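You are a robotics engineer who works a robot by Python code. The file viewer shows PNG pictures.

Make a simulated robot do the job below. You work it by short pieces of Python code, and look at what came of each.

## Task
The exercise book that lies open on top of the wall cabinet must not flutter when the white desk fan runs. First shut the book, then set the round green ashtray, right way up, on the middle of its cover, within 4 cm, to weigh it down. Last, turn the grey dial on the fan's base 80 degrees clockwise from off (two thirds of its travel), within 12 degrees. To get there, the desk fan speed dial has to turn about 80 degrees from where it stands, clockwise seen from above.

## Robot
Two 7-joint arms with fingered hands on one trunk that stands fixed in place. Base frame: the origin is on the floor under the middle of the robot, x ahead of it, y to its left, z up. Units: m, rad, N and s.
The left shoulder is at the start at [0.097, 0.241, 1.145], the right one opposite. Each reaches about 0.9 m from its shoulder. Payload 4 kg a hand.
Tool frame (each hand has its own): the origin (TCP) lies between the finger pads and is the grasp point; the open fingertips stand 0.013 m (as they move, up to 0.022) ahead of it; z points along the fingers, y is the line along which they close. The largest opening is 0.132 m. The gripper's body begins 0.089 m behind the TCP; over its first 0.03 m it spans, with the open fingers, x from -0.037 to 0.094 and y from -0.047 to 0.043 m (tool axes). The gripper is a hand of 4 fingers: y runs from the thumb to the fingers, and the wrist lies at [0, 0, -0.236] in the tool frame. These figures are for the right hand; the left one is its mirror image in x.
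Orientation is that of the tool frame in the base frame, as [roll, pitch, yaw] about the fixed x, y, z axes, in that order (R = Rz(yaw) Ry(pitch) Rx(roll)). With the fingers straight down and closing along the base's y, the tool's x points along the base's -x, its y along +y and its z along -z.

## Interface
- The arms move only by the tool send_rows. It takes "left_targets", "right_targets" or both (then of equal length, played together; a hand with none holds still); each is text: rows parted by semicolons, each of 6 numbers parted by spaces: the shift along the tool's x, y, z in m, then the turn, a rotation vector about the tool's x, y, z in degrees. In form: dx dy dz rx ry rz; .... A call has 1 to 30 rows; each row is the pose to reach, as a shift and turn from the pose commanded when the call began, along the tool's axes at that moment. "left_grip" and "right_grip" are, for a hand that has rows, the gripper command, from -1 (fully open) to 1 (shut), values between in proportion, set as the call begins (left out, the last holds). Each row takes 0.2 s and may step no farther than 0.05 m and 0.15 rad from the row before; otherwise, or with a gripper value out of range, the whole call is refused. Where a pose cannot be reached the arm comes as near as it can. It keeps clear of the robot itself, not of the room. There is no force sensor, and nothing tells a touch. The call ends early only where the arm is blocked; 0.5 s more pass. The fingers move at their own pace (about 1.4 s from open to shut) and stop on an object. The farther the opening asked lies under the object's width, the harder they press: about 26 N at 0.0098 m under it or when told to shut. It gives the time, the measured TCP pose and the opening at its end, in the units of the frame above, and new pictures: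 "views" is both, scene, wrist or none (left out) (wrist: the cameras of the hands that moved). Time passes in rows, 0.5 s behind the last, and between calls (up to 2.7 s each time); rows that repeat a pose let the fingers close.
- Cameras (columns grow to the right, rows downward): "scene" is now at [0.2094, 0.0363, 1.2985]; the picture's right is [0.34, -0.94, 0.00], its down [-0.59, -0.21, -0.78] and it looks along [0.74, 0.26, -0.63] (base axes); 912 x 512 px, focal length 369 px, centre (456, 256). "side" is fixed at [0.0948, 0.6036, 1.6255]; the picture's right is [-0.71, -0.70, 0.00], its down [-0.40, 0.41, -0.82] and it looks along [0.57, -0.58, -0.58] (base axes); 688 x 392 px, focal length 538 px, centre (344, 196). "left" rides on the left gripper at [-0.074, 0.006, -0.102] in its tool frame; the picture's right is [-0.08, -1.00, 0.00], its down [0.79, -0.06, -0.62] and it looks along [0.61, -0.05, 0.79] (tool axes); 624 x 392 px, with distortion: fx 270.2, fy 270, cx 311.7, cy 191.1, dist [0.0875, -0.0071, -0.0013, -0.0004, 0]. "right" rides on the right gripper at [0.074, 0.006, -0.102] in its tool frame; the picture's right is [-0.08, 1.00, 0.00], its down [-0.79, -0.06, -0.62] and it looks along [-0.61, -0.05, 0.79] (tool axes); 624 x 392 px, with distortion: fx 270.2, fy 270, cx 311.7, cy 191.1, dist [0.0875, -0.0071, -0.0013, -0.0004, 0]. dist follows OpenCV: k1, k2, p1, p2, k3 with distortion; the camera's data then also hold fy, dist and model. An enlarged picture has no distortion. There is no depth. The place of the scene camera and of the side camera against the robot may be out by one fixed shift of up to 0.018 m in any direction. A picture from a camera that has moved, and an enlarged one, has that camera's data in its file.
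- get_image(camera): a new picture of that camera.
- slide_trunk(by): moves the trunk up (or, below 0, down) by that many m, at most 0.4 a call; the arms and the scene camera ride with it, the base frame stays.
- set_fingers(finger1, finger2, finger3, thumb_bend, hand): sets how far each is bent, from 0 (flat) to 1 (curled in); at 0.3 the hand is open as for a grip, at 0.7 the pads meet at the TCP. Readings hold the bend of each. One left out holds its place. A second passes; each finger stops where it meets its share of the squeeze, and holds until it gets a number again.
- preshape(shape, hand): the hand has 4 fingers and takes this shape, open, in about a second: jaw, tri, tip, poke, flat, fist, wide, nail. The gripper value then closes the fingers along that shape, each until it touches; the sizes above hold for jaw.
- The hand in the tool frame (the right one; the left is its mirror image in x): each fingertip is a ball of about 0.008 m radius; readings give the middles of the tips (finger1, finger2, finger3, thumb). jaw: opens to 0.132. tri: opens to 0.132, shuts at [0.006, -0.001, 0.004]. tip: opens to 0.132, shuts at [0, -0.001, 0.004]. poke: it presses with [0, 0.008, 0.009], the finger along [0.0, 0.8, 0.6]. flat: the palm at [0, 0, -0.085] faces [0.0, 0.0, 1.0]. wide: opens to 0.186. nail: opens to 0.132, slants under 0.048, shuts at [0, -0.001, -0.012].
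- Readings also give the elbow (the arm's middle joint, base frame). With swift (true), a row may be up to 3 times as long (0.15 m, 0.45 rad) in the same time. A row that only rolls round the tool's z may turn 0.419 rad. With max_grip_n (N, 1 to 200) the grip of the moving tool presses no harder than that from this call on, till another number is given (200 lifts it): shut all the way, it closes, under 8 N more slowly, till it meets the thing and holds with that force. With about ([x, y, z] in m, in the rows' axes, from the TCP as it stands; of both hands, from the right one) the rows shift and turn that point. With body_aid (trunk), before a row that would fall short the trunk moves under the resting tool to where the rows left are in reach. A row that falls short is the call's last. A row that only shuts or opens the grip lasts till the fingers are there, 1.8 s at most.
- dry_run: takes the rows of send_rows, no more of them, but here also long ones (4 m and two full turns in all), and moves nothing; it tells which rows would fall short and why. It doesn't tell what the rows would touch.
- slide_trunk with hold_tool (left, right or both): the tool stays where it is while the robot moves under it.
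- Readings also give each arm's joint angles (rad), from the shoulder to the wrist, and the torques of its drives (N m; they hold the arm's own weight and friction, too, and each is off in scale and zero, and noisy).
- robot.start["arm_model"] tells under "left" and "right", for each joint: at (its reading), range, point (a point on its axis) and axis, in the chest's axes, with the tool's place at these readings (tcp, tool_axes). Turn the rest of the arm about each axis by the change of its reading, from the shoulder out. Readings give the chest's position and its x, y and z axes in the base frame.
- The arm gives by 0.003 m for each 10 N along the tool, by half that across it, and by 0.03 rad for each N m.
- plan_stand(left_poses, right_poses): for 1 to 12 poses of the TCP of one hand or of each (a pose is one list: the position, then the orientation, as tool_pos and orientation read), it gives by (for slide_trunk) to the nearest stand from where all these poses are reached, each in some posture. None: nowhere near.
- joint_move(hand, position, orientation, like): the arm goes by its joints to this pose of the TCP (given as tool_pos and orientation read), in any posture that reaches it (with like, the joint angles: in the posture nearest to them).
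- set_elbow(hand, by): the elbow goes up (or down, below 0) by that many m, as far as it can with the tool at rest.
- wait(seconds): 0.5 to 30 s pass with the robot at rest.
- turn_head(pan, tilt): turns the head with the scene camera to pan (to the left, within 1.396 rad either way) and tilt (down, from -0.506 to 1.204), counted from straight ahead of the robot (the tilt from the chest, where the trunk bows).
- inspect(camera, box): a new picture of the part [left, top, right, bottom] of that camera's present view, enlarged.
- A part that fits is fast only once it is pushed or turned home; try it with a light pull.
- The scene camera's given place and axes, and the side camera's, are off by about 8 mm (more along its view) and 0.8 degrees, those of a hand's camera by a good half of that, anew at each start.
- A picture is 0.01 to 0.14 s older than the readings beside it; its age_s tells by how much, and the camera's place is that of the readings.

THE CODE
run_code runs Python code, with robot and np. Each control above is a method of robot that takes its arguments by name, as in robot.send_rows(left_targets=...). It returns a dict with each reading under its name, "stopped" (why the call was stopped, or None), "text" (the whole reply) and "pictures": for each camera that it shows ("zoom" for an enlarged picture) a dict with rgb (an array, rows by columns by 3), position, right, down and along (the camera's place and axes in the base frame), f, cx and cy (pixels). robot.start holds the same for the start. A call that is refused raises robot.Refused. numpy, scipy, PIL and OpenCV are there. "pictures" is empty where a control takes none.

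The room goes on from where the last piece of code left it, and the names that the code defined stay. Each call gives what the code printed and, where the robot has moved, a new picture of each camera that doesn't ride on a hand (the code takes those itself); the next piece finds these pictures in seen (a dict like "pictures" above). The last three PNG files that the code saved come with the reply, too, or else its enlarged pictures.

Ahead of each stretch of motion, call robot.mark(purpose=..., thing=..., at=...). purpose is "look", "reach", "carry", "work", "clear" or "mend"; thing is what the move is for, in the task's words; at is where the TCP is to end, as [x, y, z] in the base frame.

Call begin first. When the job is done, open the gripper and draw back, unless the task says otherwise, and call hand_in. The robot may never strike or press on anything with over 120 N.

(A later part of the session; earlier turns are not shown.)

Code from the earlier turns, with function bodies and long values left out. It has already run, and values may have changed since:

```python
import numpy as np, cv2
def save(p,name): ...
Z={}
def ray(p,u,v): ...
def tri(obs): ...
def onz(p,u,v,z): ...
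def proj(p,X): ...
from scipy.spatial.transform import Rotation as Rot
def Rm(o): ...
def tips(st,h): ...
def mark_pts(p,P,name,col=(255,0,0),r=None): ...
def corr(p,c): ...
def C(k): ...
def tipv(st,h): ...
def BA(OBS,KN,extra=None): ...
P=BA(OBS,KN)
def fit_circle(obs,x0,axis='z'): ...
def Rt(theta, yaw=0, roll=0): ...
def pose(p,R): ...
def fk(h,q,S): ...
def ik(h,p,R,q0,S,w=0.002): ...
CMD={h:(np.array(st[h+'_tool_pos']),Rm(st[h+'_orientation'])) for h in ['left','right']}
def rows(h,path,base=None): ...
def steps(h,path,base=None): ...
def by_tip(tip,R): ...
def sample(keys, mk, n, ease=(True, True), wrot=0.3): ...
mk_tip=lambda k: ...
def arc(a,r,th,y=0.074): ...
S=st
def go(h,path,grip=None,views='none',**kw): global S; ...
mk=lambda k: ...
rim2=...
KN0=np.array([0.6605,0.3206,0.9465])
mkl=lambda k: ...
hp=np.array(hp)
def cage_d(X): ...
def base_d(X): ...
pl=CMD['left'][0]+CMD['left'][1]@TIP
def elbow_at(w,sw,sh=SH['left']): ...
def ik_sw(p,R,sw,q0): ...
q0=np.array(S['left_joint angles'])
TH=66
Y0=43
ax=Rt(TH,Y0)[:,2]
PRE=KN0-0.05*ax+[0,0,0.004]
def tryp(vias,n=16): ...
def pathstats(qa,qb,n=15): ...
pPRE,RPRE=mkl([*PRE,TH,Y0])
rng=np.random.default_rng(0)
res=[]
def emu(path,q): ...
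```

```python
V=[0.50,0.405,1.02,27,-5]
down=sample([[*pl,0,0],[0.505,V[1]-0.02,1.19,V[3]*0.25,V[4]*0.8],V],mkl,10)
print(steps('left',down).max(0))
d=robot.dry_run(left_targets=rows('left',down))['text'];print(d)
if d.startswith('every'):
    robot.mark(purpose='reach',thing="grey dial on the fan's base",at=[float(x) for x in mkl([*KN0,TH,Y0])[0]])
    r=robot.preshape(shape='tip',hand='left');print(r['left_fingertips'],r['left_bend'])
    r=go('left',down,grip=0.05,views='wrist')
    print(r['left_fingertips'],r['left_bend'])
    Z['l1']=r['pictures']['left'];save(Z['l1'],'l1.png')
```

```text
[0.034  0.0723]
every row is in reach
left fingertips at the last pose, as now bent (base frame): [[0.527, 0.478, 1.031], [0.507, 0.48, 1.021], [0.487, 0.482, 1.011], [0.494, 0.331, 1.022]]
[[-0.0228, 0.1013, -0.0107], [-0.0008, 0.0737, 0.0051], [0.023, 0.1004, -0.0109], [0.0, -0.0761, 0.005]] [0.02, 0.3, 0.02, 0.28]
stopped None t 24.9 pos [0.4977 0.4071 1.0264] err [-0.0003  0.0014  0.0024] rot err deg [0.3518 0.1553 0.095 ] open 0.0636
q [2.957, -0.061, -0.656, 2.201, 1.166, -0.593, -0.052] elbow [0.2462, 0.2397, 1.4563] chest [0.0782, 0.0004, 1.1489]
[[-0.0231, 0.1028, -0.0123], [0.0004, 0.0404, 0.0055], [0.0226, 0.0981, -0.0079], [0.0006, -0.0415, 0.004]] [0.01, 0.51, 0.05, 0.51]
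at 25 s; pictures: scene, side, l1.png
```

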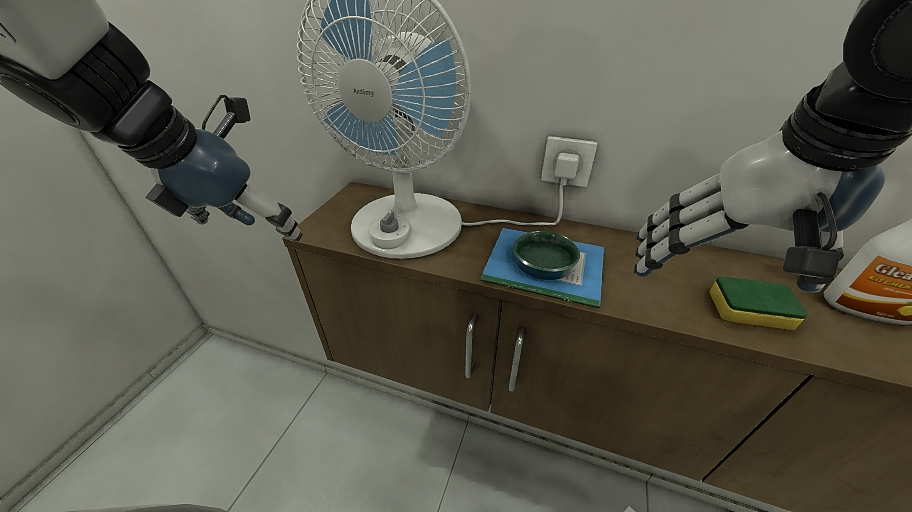

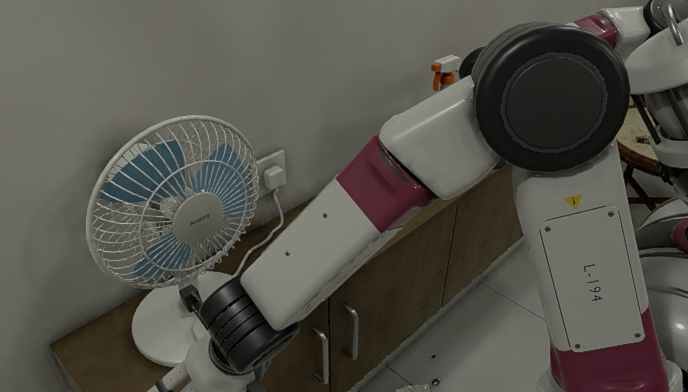

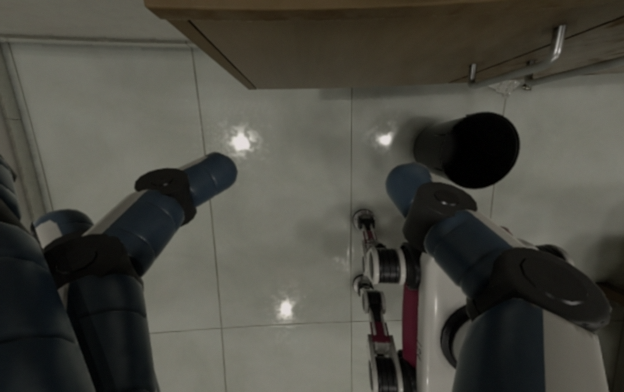

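```python
W=[0.575,0.28,0.99,60,38]
pW,RW=mkl(W);qW,e=ik_sw(pW,RW,23,np.array([2.63,0.16,0.42,2.3,1.04,1.24,1.12]))
c,ln,rot,L=pathstats(np.array(S['left_joint angles']),qW);print(qW,e,c,ln,min(a[2] for a,_,_ in L))
ps=pose(pW,RW)
r=robot.joint_move(hand='left',position=ps[:3],orientation=ps[3:],like=[float(x) for x in qW]);S=r
print(r['text'])
CMD['left']=(pW,RW)
Z['l2']=robot.get_image(camera='left')['pictures']['left'];save(Z['l2'],'l2.png')
```

```text
[2.6273 0.1787 0.4274 2.2973 1.0397 1.2501 1.1155] 9.888627796761908e-07 0.0550754076348819 0.22223199903294374 0.9401254183678094
time: 27.6
left_tool_pos: [0.5704, 0.2785, 0.9917]
left_orientation: [-3.14, 1.044, -2.475]
left_opening: 0.0635
left_shape: tip
left_bend: [0.01, 0.51, 0.01, 0.51]
left_fingertips: [[-0.0231, 0.1028, -0.0123], [0.0004, 0.0404, 0.0055], [0.0234, 0.103, -0.0129], [0.0006, -0.0415, 0.004]]
left_joint angles: [2.628, 0.183, 0.431, 2.295, 1.042, 1.251, 1.11]
left_joint torques: [14.55, -0.78, 2.0, -2.22, -0.4, 0.73, -0.01]
left_elbow: [0.3339, 0.2929, 1.3858]
right_tool_pos: [0.5585, -0.1294, 1.0588]
right_orientation: [-3.138, 0.293, 3.142]
right_opening: 0.1317
right_shape: jaw
right_bend: [0.3, 0.3, 0.3, 0.3]
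right_fingertips: [[0.023, 0.0739, 0.0056], [0.0007, 0.0745, 0.0047], [-0.0228, 0.0735, 0.0045], [-0.0001, -0.0757, 0.0036]]
right_joint angles: [2.445, 0.581, 1.145, 1.911, -1.319, -1.285, -0.347]
right_joint torques: [11.29, -0.99, 7.18, -4.05, -0.21, -0.02, 0.0]
right_elbow: [0.339, -0.4044, 1.3277]
trunk travel left (down, up): [-0.159, 0.192]
chest position: [0.0789, 0.0001, 1.1484]
chest axes: [[0.9828, 0.0, -0.1848], [0.0, 1.0, -0.0001], [0.1848, 0.0001, 0.9828]]
head pan, tilt: [0.342, 0.675]
at 28 s; pictures: scene, side, l2.png
```

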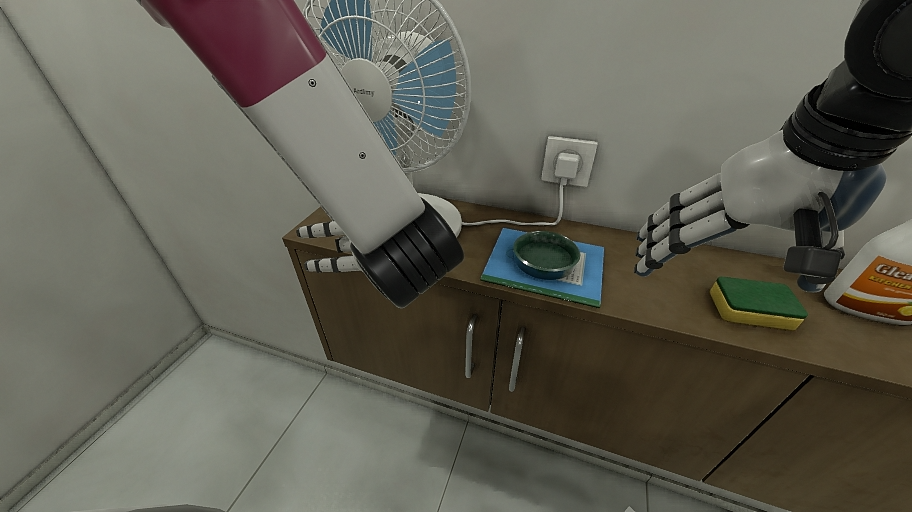

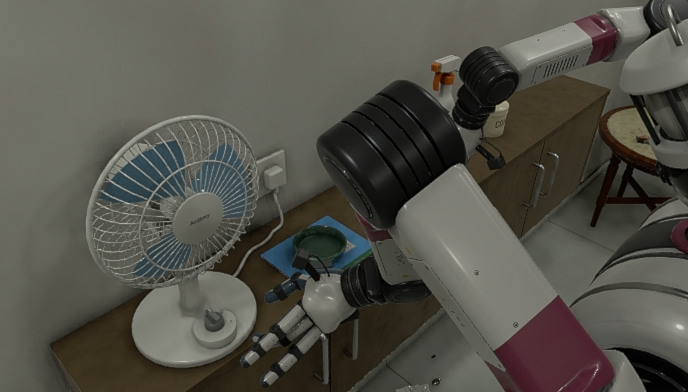

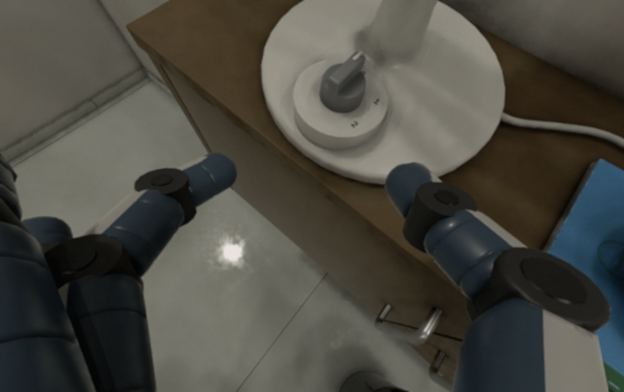

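```python
Z['l2_dial']=robot.inspect(camera='left',box=[265,40,425,155])['pictures']['zoom']
Z['l2_tips']=robot.inspect(camera='left',box=[150,110,470,240])['pictures']['zoom']
Z['d_l2']=robot.inspect(camera='side',box=[170,265,350,392])['pictures']['zoom']
tt=np.linspace(0,2*np.pi,13)
def circ(c,rr,z): return list(np.c_[c[0]+rr*np.cos(tt),c[1]+rr*np.sin(tt),z+0*tt])
mark_pts(C('l2_dial'),circ([0.6606,0.3206],0.0349,0.9358)+[P['mark'],P['n1'],P['n2']],'a.png')
TLn=tips(S,'left')
mark_pts(C('l2_tips'),[TLn[1],TLn[3]],'b.png',r=0.009)
mark_pts(C('d_l2'),list(TLn),'c.png',r=0.009)
print([proj(C('l2_dial'),P[k]) for k in ['mark','n1','n2']],proj(C('l2'),P['farL']),proj(C('l2'),[0.6123,0.5225,0.898]))
print([proj(C('l2_tips'),x) for x in TLn],[proj(C('d_l2'),x) for x in TLn])
```

```text
[array([351.1652,  59.6071]), array([417.4277, 209.8665]), array([343.965 , 287.1819])] [596.5116 159.8445] [126.4307  28.4186]
[array([-351.6328,  118.7212]), array([117.6169, 199.1463]), array([-199.4896,  324.5591]), array([499.9155, 225.8487])] [array([302.912, 298.815]), array([336.4085, 229.1202]), array([363.5445, 360.7284]), array([378.2925, 103.426 ])]
at 28 s; pictures: a.png, b.png, c.png
```

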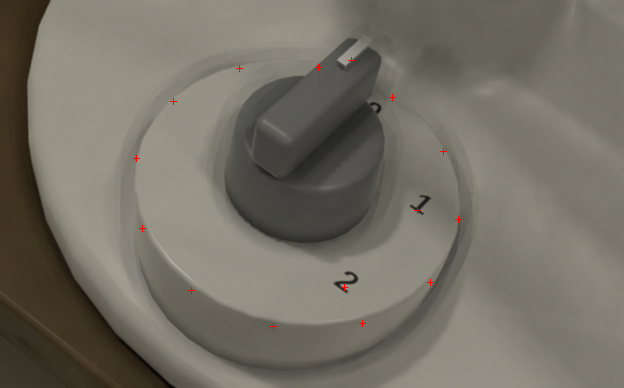

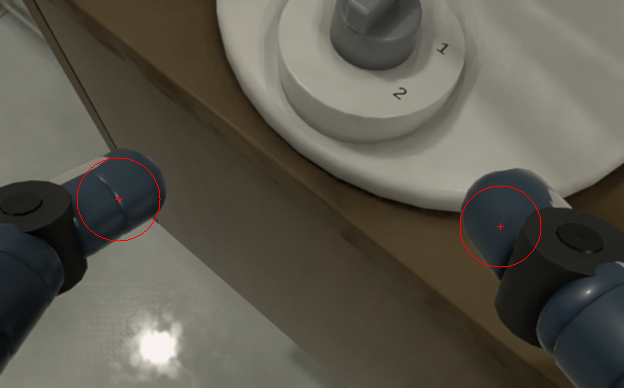

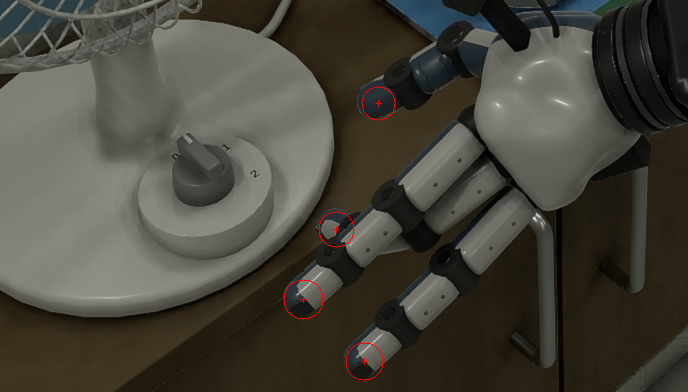

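```python
TH=67;Y0=45;Y1=-36
KN0=np.array([0.6610,0.3206,0.9473]);ax=Rt(TH,Y0)[:,2]
inL=sample([W,[*(KN0-0.055*ax+[0,0,0.003]),65,43],[*(KN0-0.025*ax+[0,0,0.001]),TH,Y0],[*KN0,TH,Y0]],mkl,9)
turn=sample([[*KN0,TH,Y0],[*KN0,TH,(Y0+Y1)/2],[*KN0,TH,Y1]],mkl,14)
print(steps('left',inL+turn).max(0),[round(float(cage_d(p+hp@R.T).min()),3) for p,R in inL+turn])
d=robot.dry_run(left_targets=rows('left',inL+turn))['text'];print(d)
if d.startswith('every'):
    robot.mark(purpose='reach',thing="grey dial on the fan's base",at=[float(x) for x in inL[-1][0]])
    r=go('left',inL,views='wrist')
    print(tips(r,'left'))
    Z['l3']=r['pictures']['left'];save(Z['l3'],'l3.png')
    Z['l3_dial']=robot.inspect(camera='left',box=[180,70,450,260])['pictures']['zoom']
    mark_pts(C('l3_dial'),circ([0.6606,0.3206],0.0349,0.9358)+[P['mark'],P['n1'],P['n2']],'a.png')
    Z['d_l3']=robot.inspect(camera='side',box=[140,250,320,380])['pictures']['zoom'];save(Z['d_l3'],'c.png')
```

```text
[0.0161 0.1193] [0.053, 0.051, 0.054, 0.045, 0.037, 0.029, 0.02, 0.015, 0.012, 0.013, 0.017, 0.021, 0.024, 0.027, 0.029, 0.031, 0.03, 0.026, 0.023, 0.018, 0.014, 0.011, 0.01]
every row is in reach
left fingertips at the last pose, as now bent (base frame): [[0.717, 0.408, 0.975], [0.685, 0.353, 0.947], [0.701, 0.419, 0.933], [0.637, 0.288, 0.948]]
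stopped None t 29.7 pos [0.6571 0.3192 0.9502] err [-0.0006  0.0012  0.0011] rot err deg [-0.1531  0.0389 -0.1209] open 0.0635
q [2.379, 0.122, 0.326, 1.934, 0.995, 1.264, 1.112] elbow [0.3924, 0.2738, 1.3178] chest [0.0786, -0.0, 1.1484]
[[0.583  0.3905 0.9761]
 [0.6321 0.3513 0.9476]
 [0.5695 0.3773 0.9336]
 [0.6888 0.2922 0.9481]]
at 30 s; pictures: scene, side, l3.png, a.png, c.png
```

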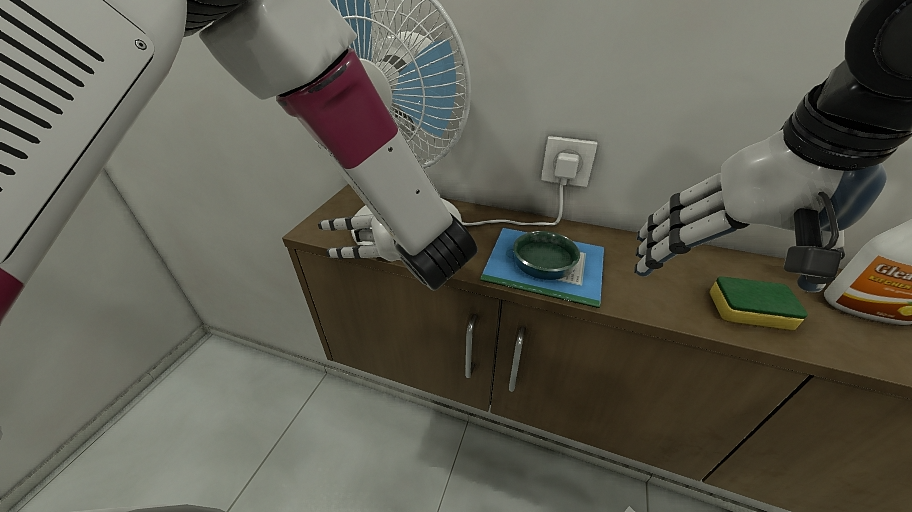

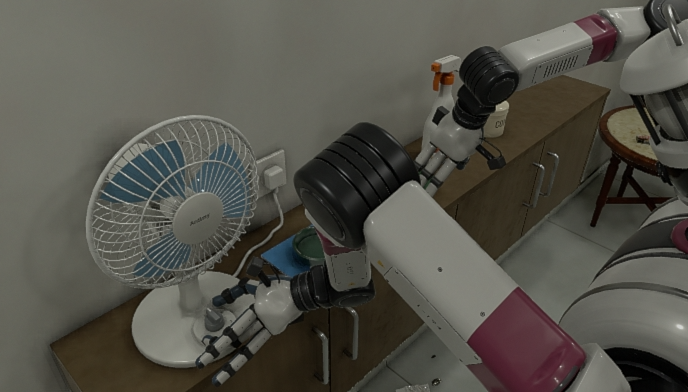

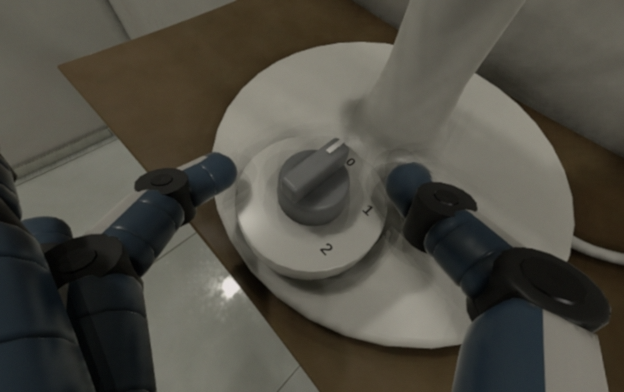

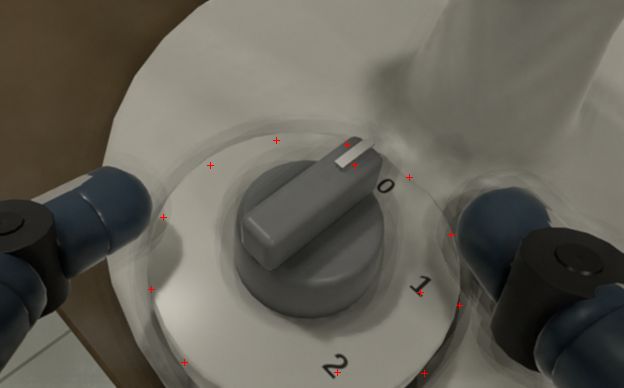

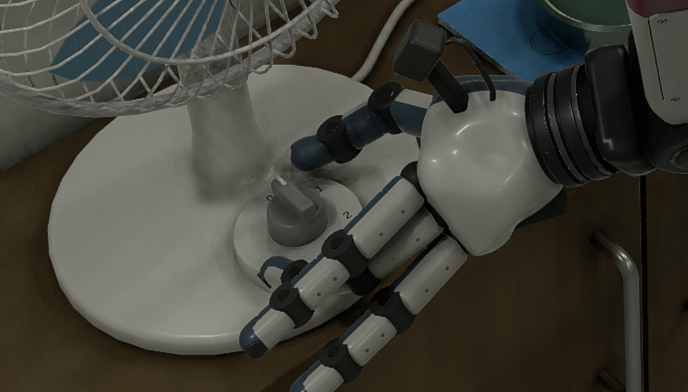

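```python
KN1=KN0+[-0.0002,-0.0008,-0.0005]
robot.mark(purpose='work',thing="grey dial on the fan's base",at=[float(x) for x in mkl([*KN1,TH,Y1])[0]])
r=go('left',[mkl([*KN1,TH,Y0])],grip=1.0,views='wrist',max_grip_n=18)
print(r['left_fingertips'],r['left_bend']);print(tips(r,'left'))
Z['l4']=r['pictures']['left']
Z['l4_dial']=robot.inspect(camera='left',box=[180,70,450,260])['pictures']['zoom'];save(Z['l4_dial'],'a.png')
Z['d_l4']=robot.inspect(camera='side',box=[160,275,280,360])['pictures']['zoom'];save(Z['d_l4'],'c.png')
```

```text
stopped None t 32.1 pos [0.658  0.3181 0.949 ] err [0.0005 0.0009 0.0004] rot err deg [-0.1125 -0.0015 -0.121 ] open 0.0258
q [2.375, 0.12, 0.328, 1.93, 0.995, 1.265, 1.112] elbow [0.3928, 0.2723, 1.3212] chest [0.0788, 0.0002, 1.1484]
[[-0.023, 0.091, -0.0023], [0.0001, 0.0195, 0.0045], [0.0227, 0.0925, -0.0047], [-0.0004, -0.0206, 0.0027]] [0.13, 0.63, 0.11, 0.62]
[[0.5987 0.3875 0.9709]
 [0.6471 0.3348 0.9471]
 [0.5834 0.3743 0.9298]
 [0.6744 0.3054 0.9483]]
at 32 s; pictures: scene, side, a.png, c.png
```

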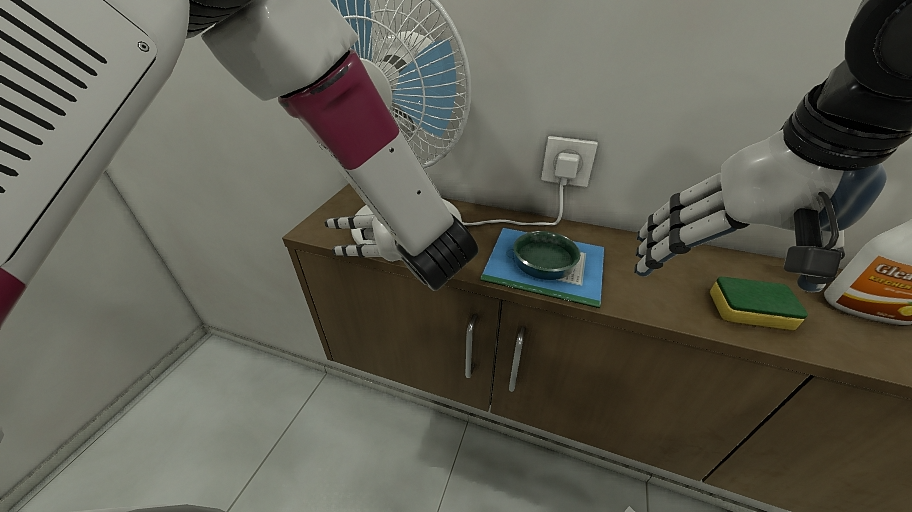

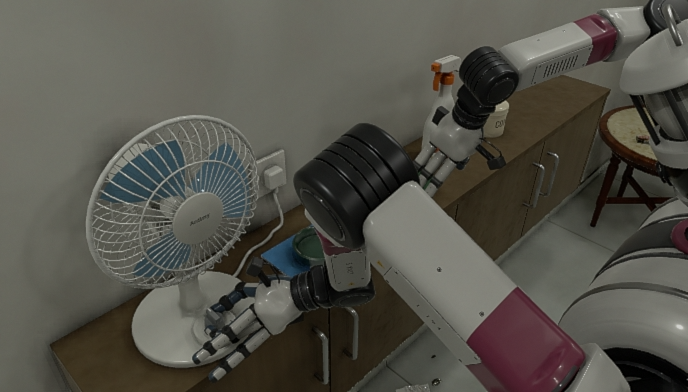

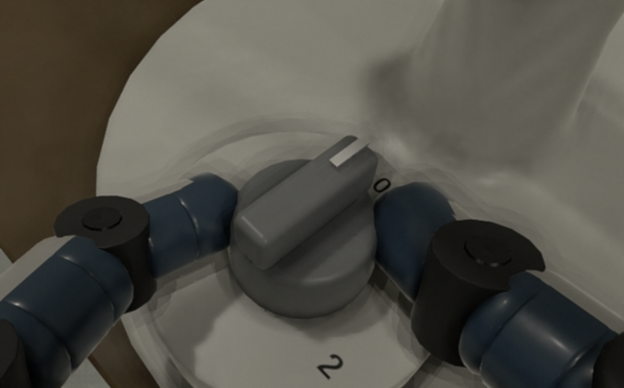

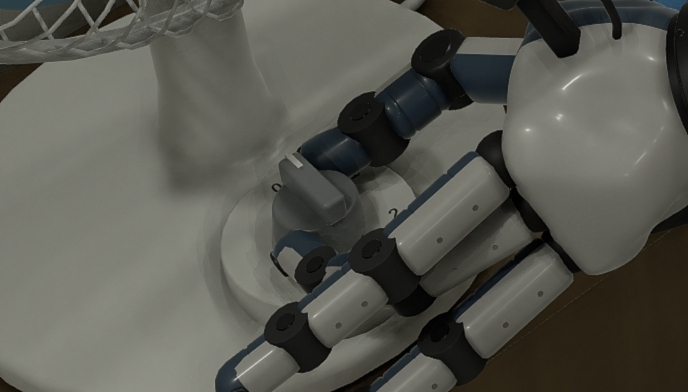

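```python
turn=sample([[*KN1,TH,Y0],[*KN1,TH,(Y0+Y1)/2],[*KN1,TH,Y1]],mkl,15)
d=robot.dry_run(left_targets=rows('left',turn))['text'];print(d)
if d.startswith('every'):
    r=go('left',turn,views='wrist')
    print(r['left_fingertips'],r['left_bend']);print(tips(r,'left'))
    Z['l5']=r['pictures']['left'];save(Z['l5'],'l5.png')
    Z['l5_dial']=robot.inspect(camera='left',box=[180,70,450,260])['pictures']['zoom'];save(Z['l5_dial'],'a.png')
    Z['s_l5']=robot.inspect(camera='scene',box=[335,175,470,270])['pictures']['zoom'];save(Z['s_l5'],'c.png')
```

```text
every row is in reach
left fingertips at the last pose, as now bent (base frame): [[0.716, 0.393, 0.971], [0.673, 0.336, 0.947], [0.702, 0.405, 0.929], [0.648, 0.304, 0.947]]
stopped None t 35.5 pos [0.6579 0.322  0.9502] err [ 0.0002 -0.0006  0.0016] rot err deg [ 0.6285 -0.0815  0.4204] open 0.0251
q [2.517, 0.876, 0.072, 1.838, -1.587, 0.506, 1.847] elbow [0.2745, 0.5016, 1.2769] chest [0.0773, -0.0017, 1.1507]
[[-0.0237, 0.0784, 0.0042], [0.0001, 0.0195, 0.0045], [0.023, 0.0832, 0.0013], [-0.0005, -0.022, 0.0031]] [0.27, 0.63, 0.22, 0.62]
[[0.7142 0.3779 0.9711]
 [0.6726 0.3355 0.9485]
 [0.7    0.3944 0.9294]
 [0.6476 0.3023 0.9492]]
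at 38 s; pictures: scene, side, l5.png, a.png, c.png
```

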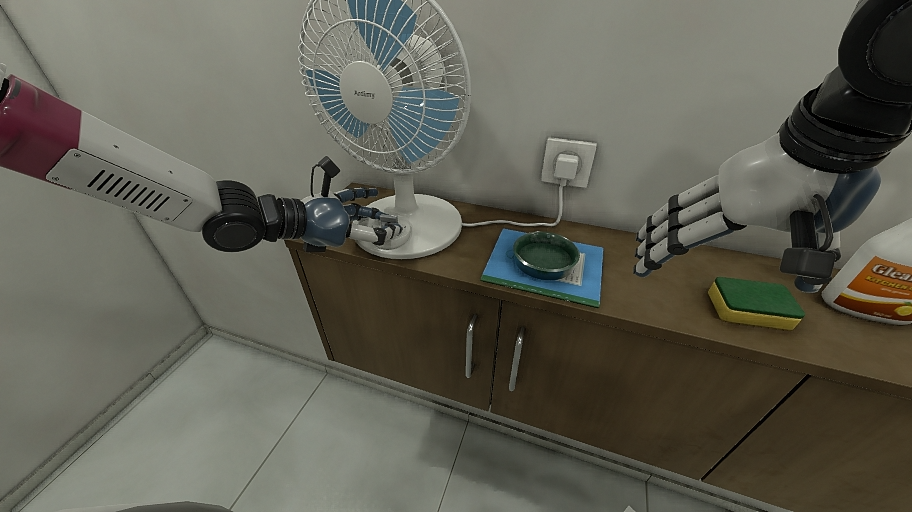

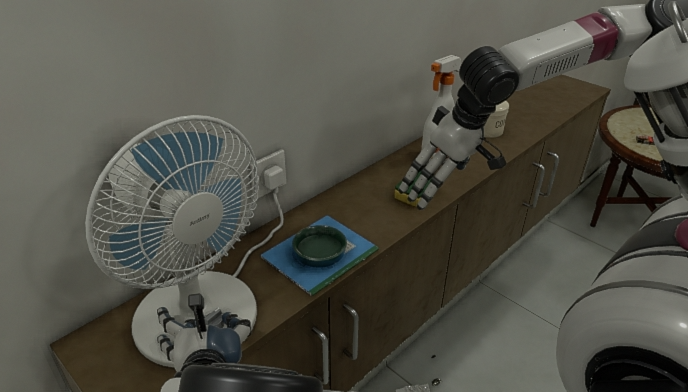

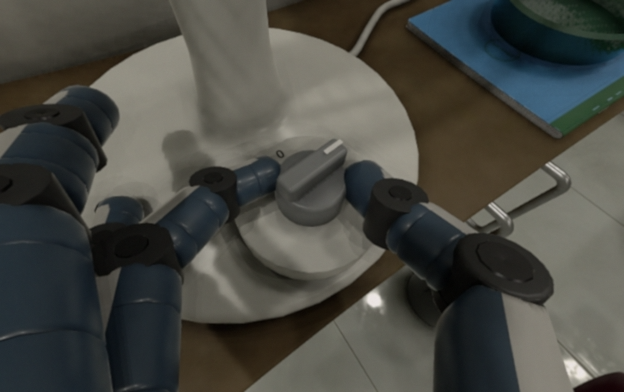

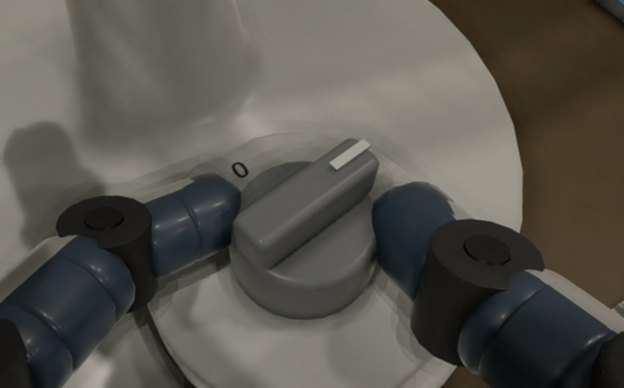

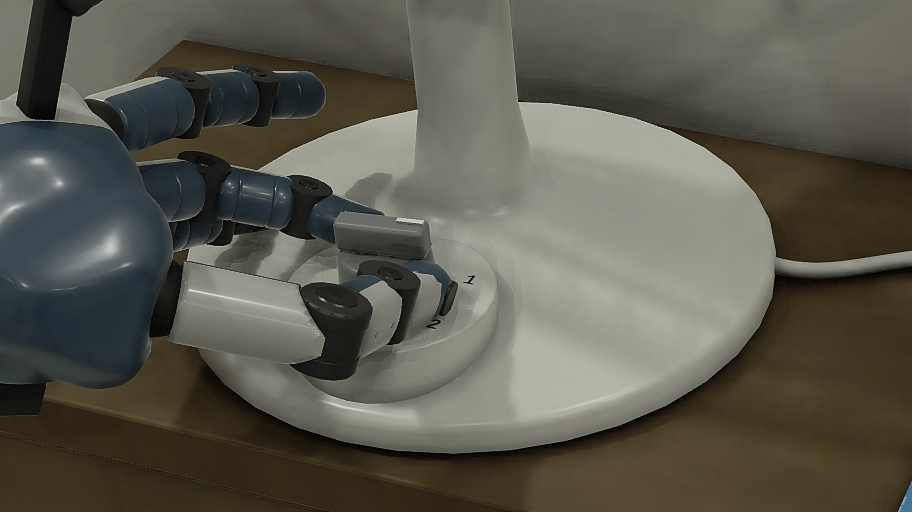

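```python
def ang(k,a,b,z=0.962):
    A,B=onz(C(k),*a,z),onz(C(k),*b,z);return round(float(np.degrees(np.arctan2(*(B-A)[1::-1]))),1)
print('hand cam before',ang('l3_dial',(254,228),(367,146)),'after',ang('l5_dial',(252,232),(367,145)))
print('scene before',ang('s_dial',(339,226),(382,178)),'after',ang('s_l5',(337,217),(424,223)))
p0,Rr=CMD['left'];zc=Rr[:,2]
END_L=KN1-0.13*zc+[-0.02,0,0.005]
out=[CMD['left']]+sample([[*KN1,TH,Y1],[*(KN1-0.04*zc+[0,0,0.002]),TH,Y1],[*END_L,TH-3,Y1+6]],mkl,8)
print([round(float(cage_d(p+hp@R.T).min()),3) for p,R in out],out[-1][0])
print(robot.dry_run(left_targets=rows('left',out))['text'])
```

```text
hand cam before -1.0 after -80.7
scene before 0.7 after -77.7
[0.01, 0.017, 0.032, 0.047, 0.052, 0.053, 0.059, 0.066, 0.072] [0.5407 0.3926 1.0046]
every row is in reach
left fingertips at the last pose, as now bent (base frame): [[0.592, 0.453, 1.024], [0.555, 0.408, 1.002], [0.575, 0.469, 0.983], [0.533, 0.373, 1.003]]
at 40 s; pictures: scene, side
```

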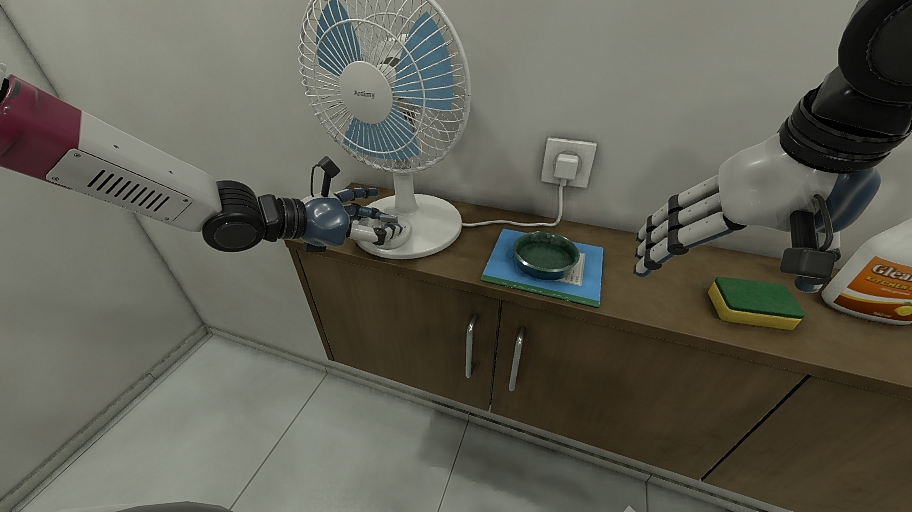

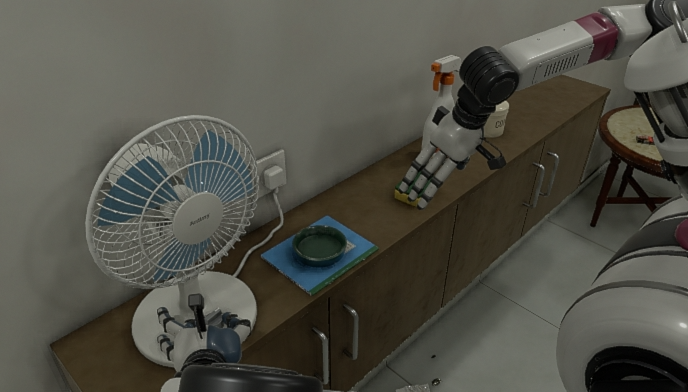

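```python
robot.mark(purpose='clear',thing="grey dial on the fan's base",at=[float(x) for x in out[-1][0]])
r=go('left',out,grip=-1.0,views='wrist')
Z['l6_dial']=robot.inspect(camera='left',box=[230,10,430,140])['pictures']['zoom'];save(Z['l6_dial'],'a.png')
Z['s_dial2']=robot.inspect(camera='scene',box=[340,180,470,270])['pictures']['zoom']
a=np.radians(-80);dirv=np.array([np.cos(a),np.sin(a),0]);c0=np.array([0.6605,0.3206,0.9625])
mark_pts(C('s_dial2'),[c0+0.0145*dirv,c0-0.0145*dirv,P['n1'],P['n2']],'b.png')
Z['s_b5']=robot.inspect(camera='scene',box=[460,200,630,320])['pictures']['zoom']
mark_pts(C('s_b5'),list(rim2)+[P[k] for k in ['farL','farR','spL','spR']],'c.png')
```

```text
stopped None t 44.5 pos [0.5402 0.3936 1.0057] err [-0.0005  0.001   0.0011] rot err deg [-0.2501 -0.0541  0.0101] open 0.1319
q [2.964, 0.6, -0.618, 2.155, -1.571, 0.853, 1.934] elbow [0.2201, 0.448, 1.396] chest [0.0774, -0.0006, 1.1481]
at 47 s; pictures: scene, side, a.png, b.png, c.png
```

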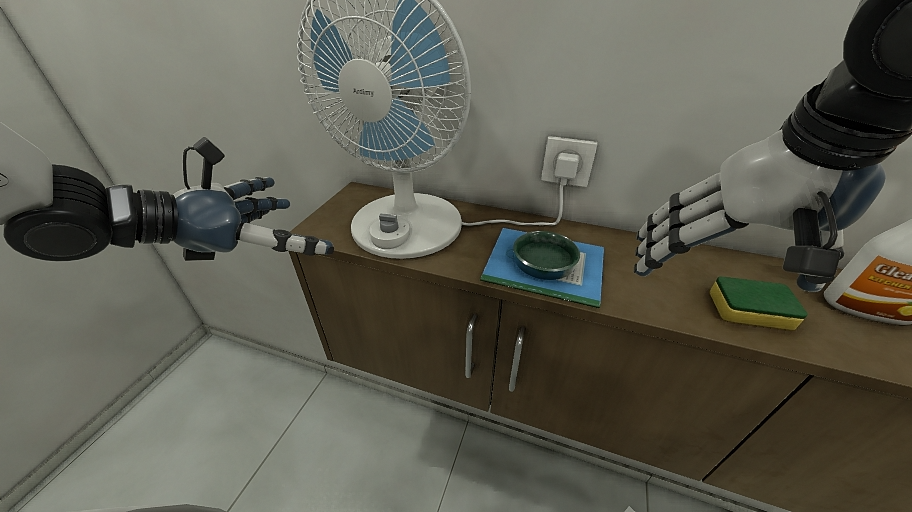

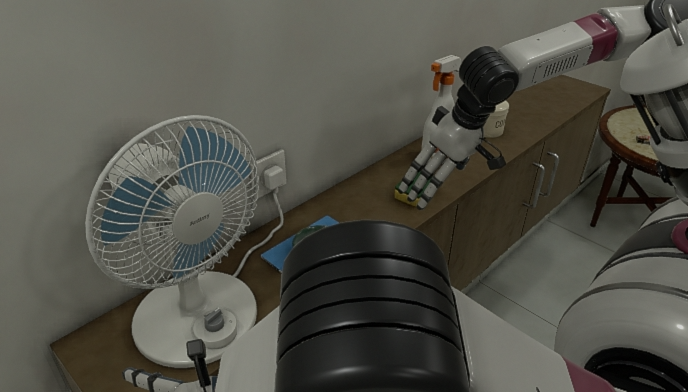

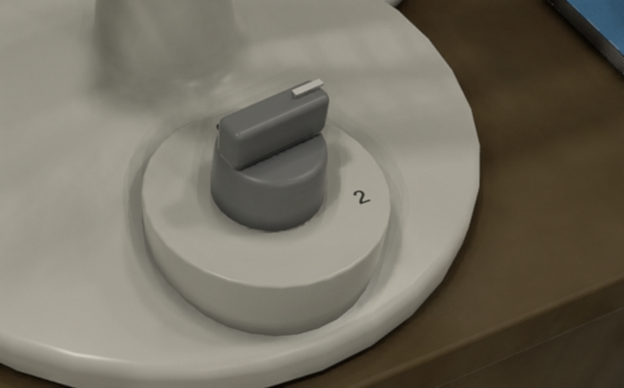

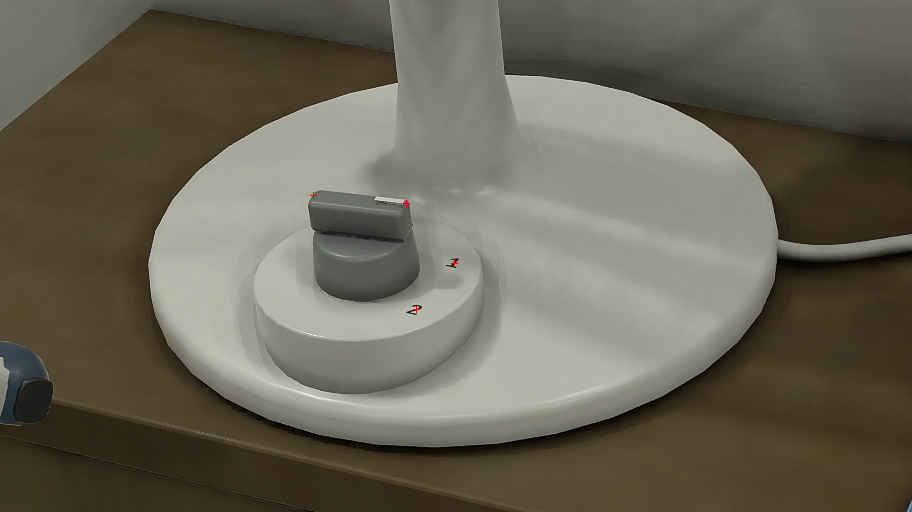

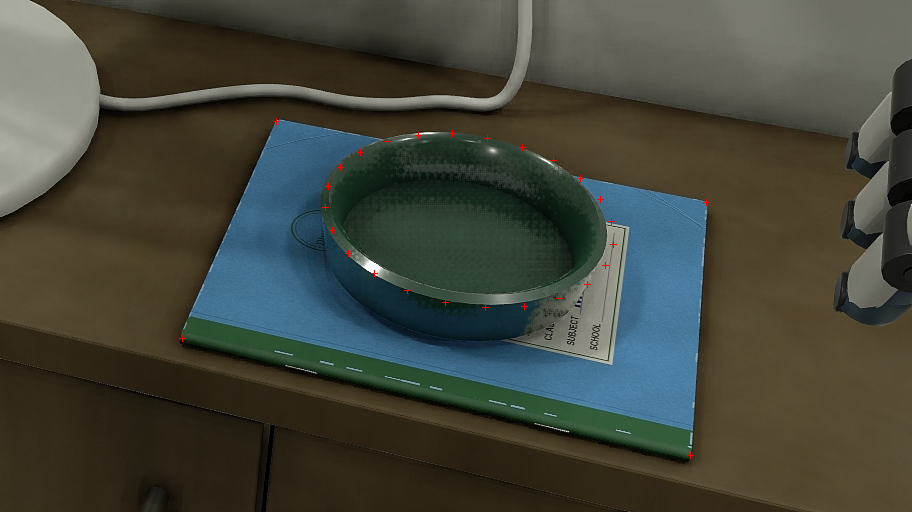

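Request:
hand_in()

```text
Handed in.
```

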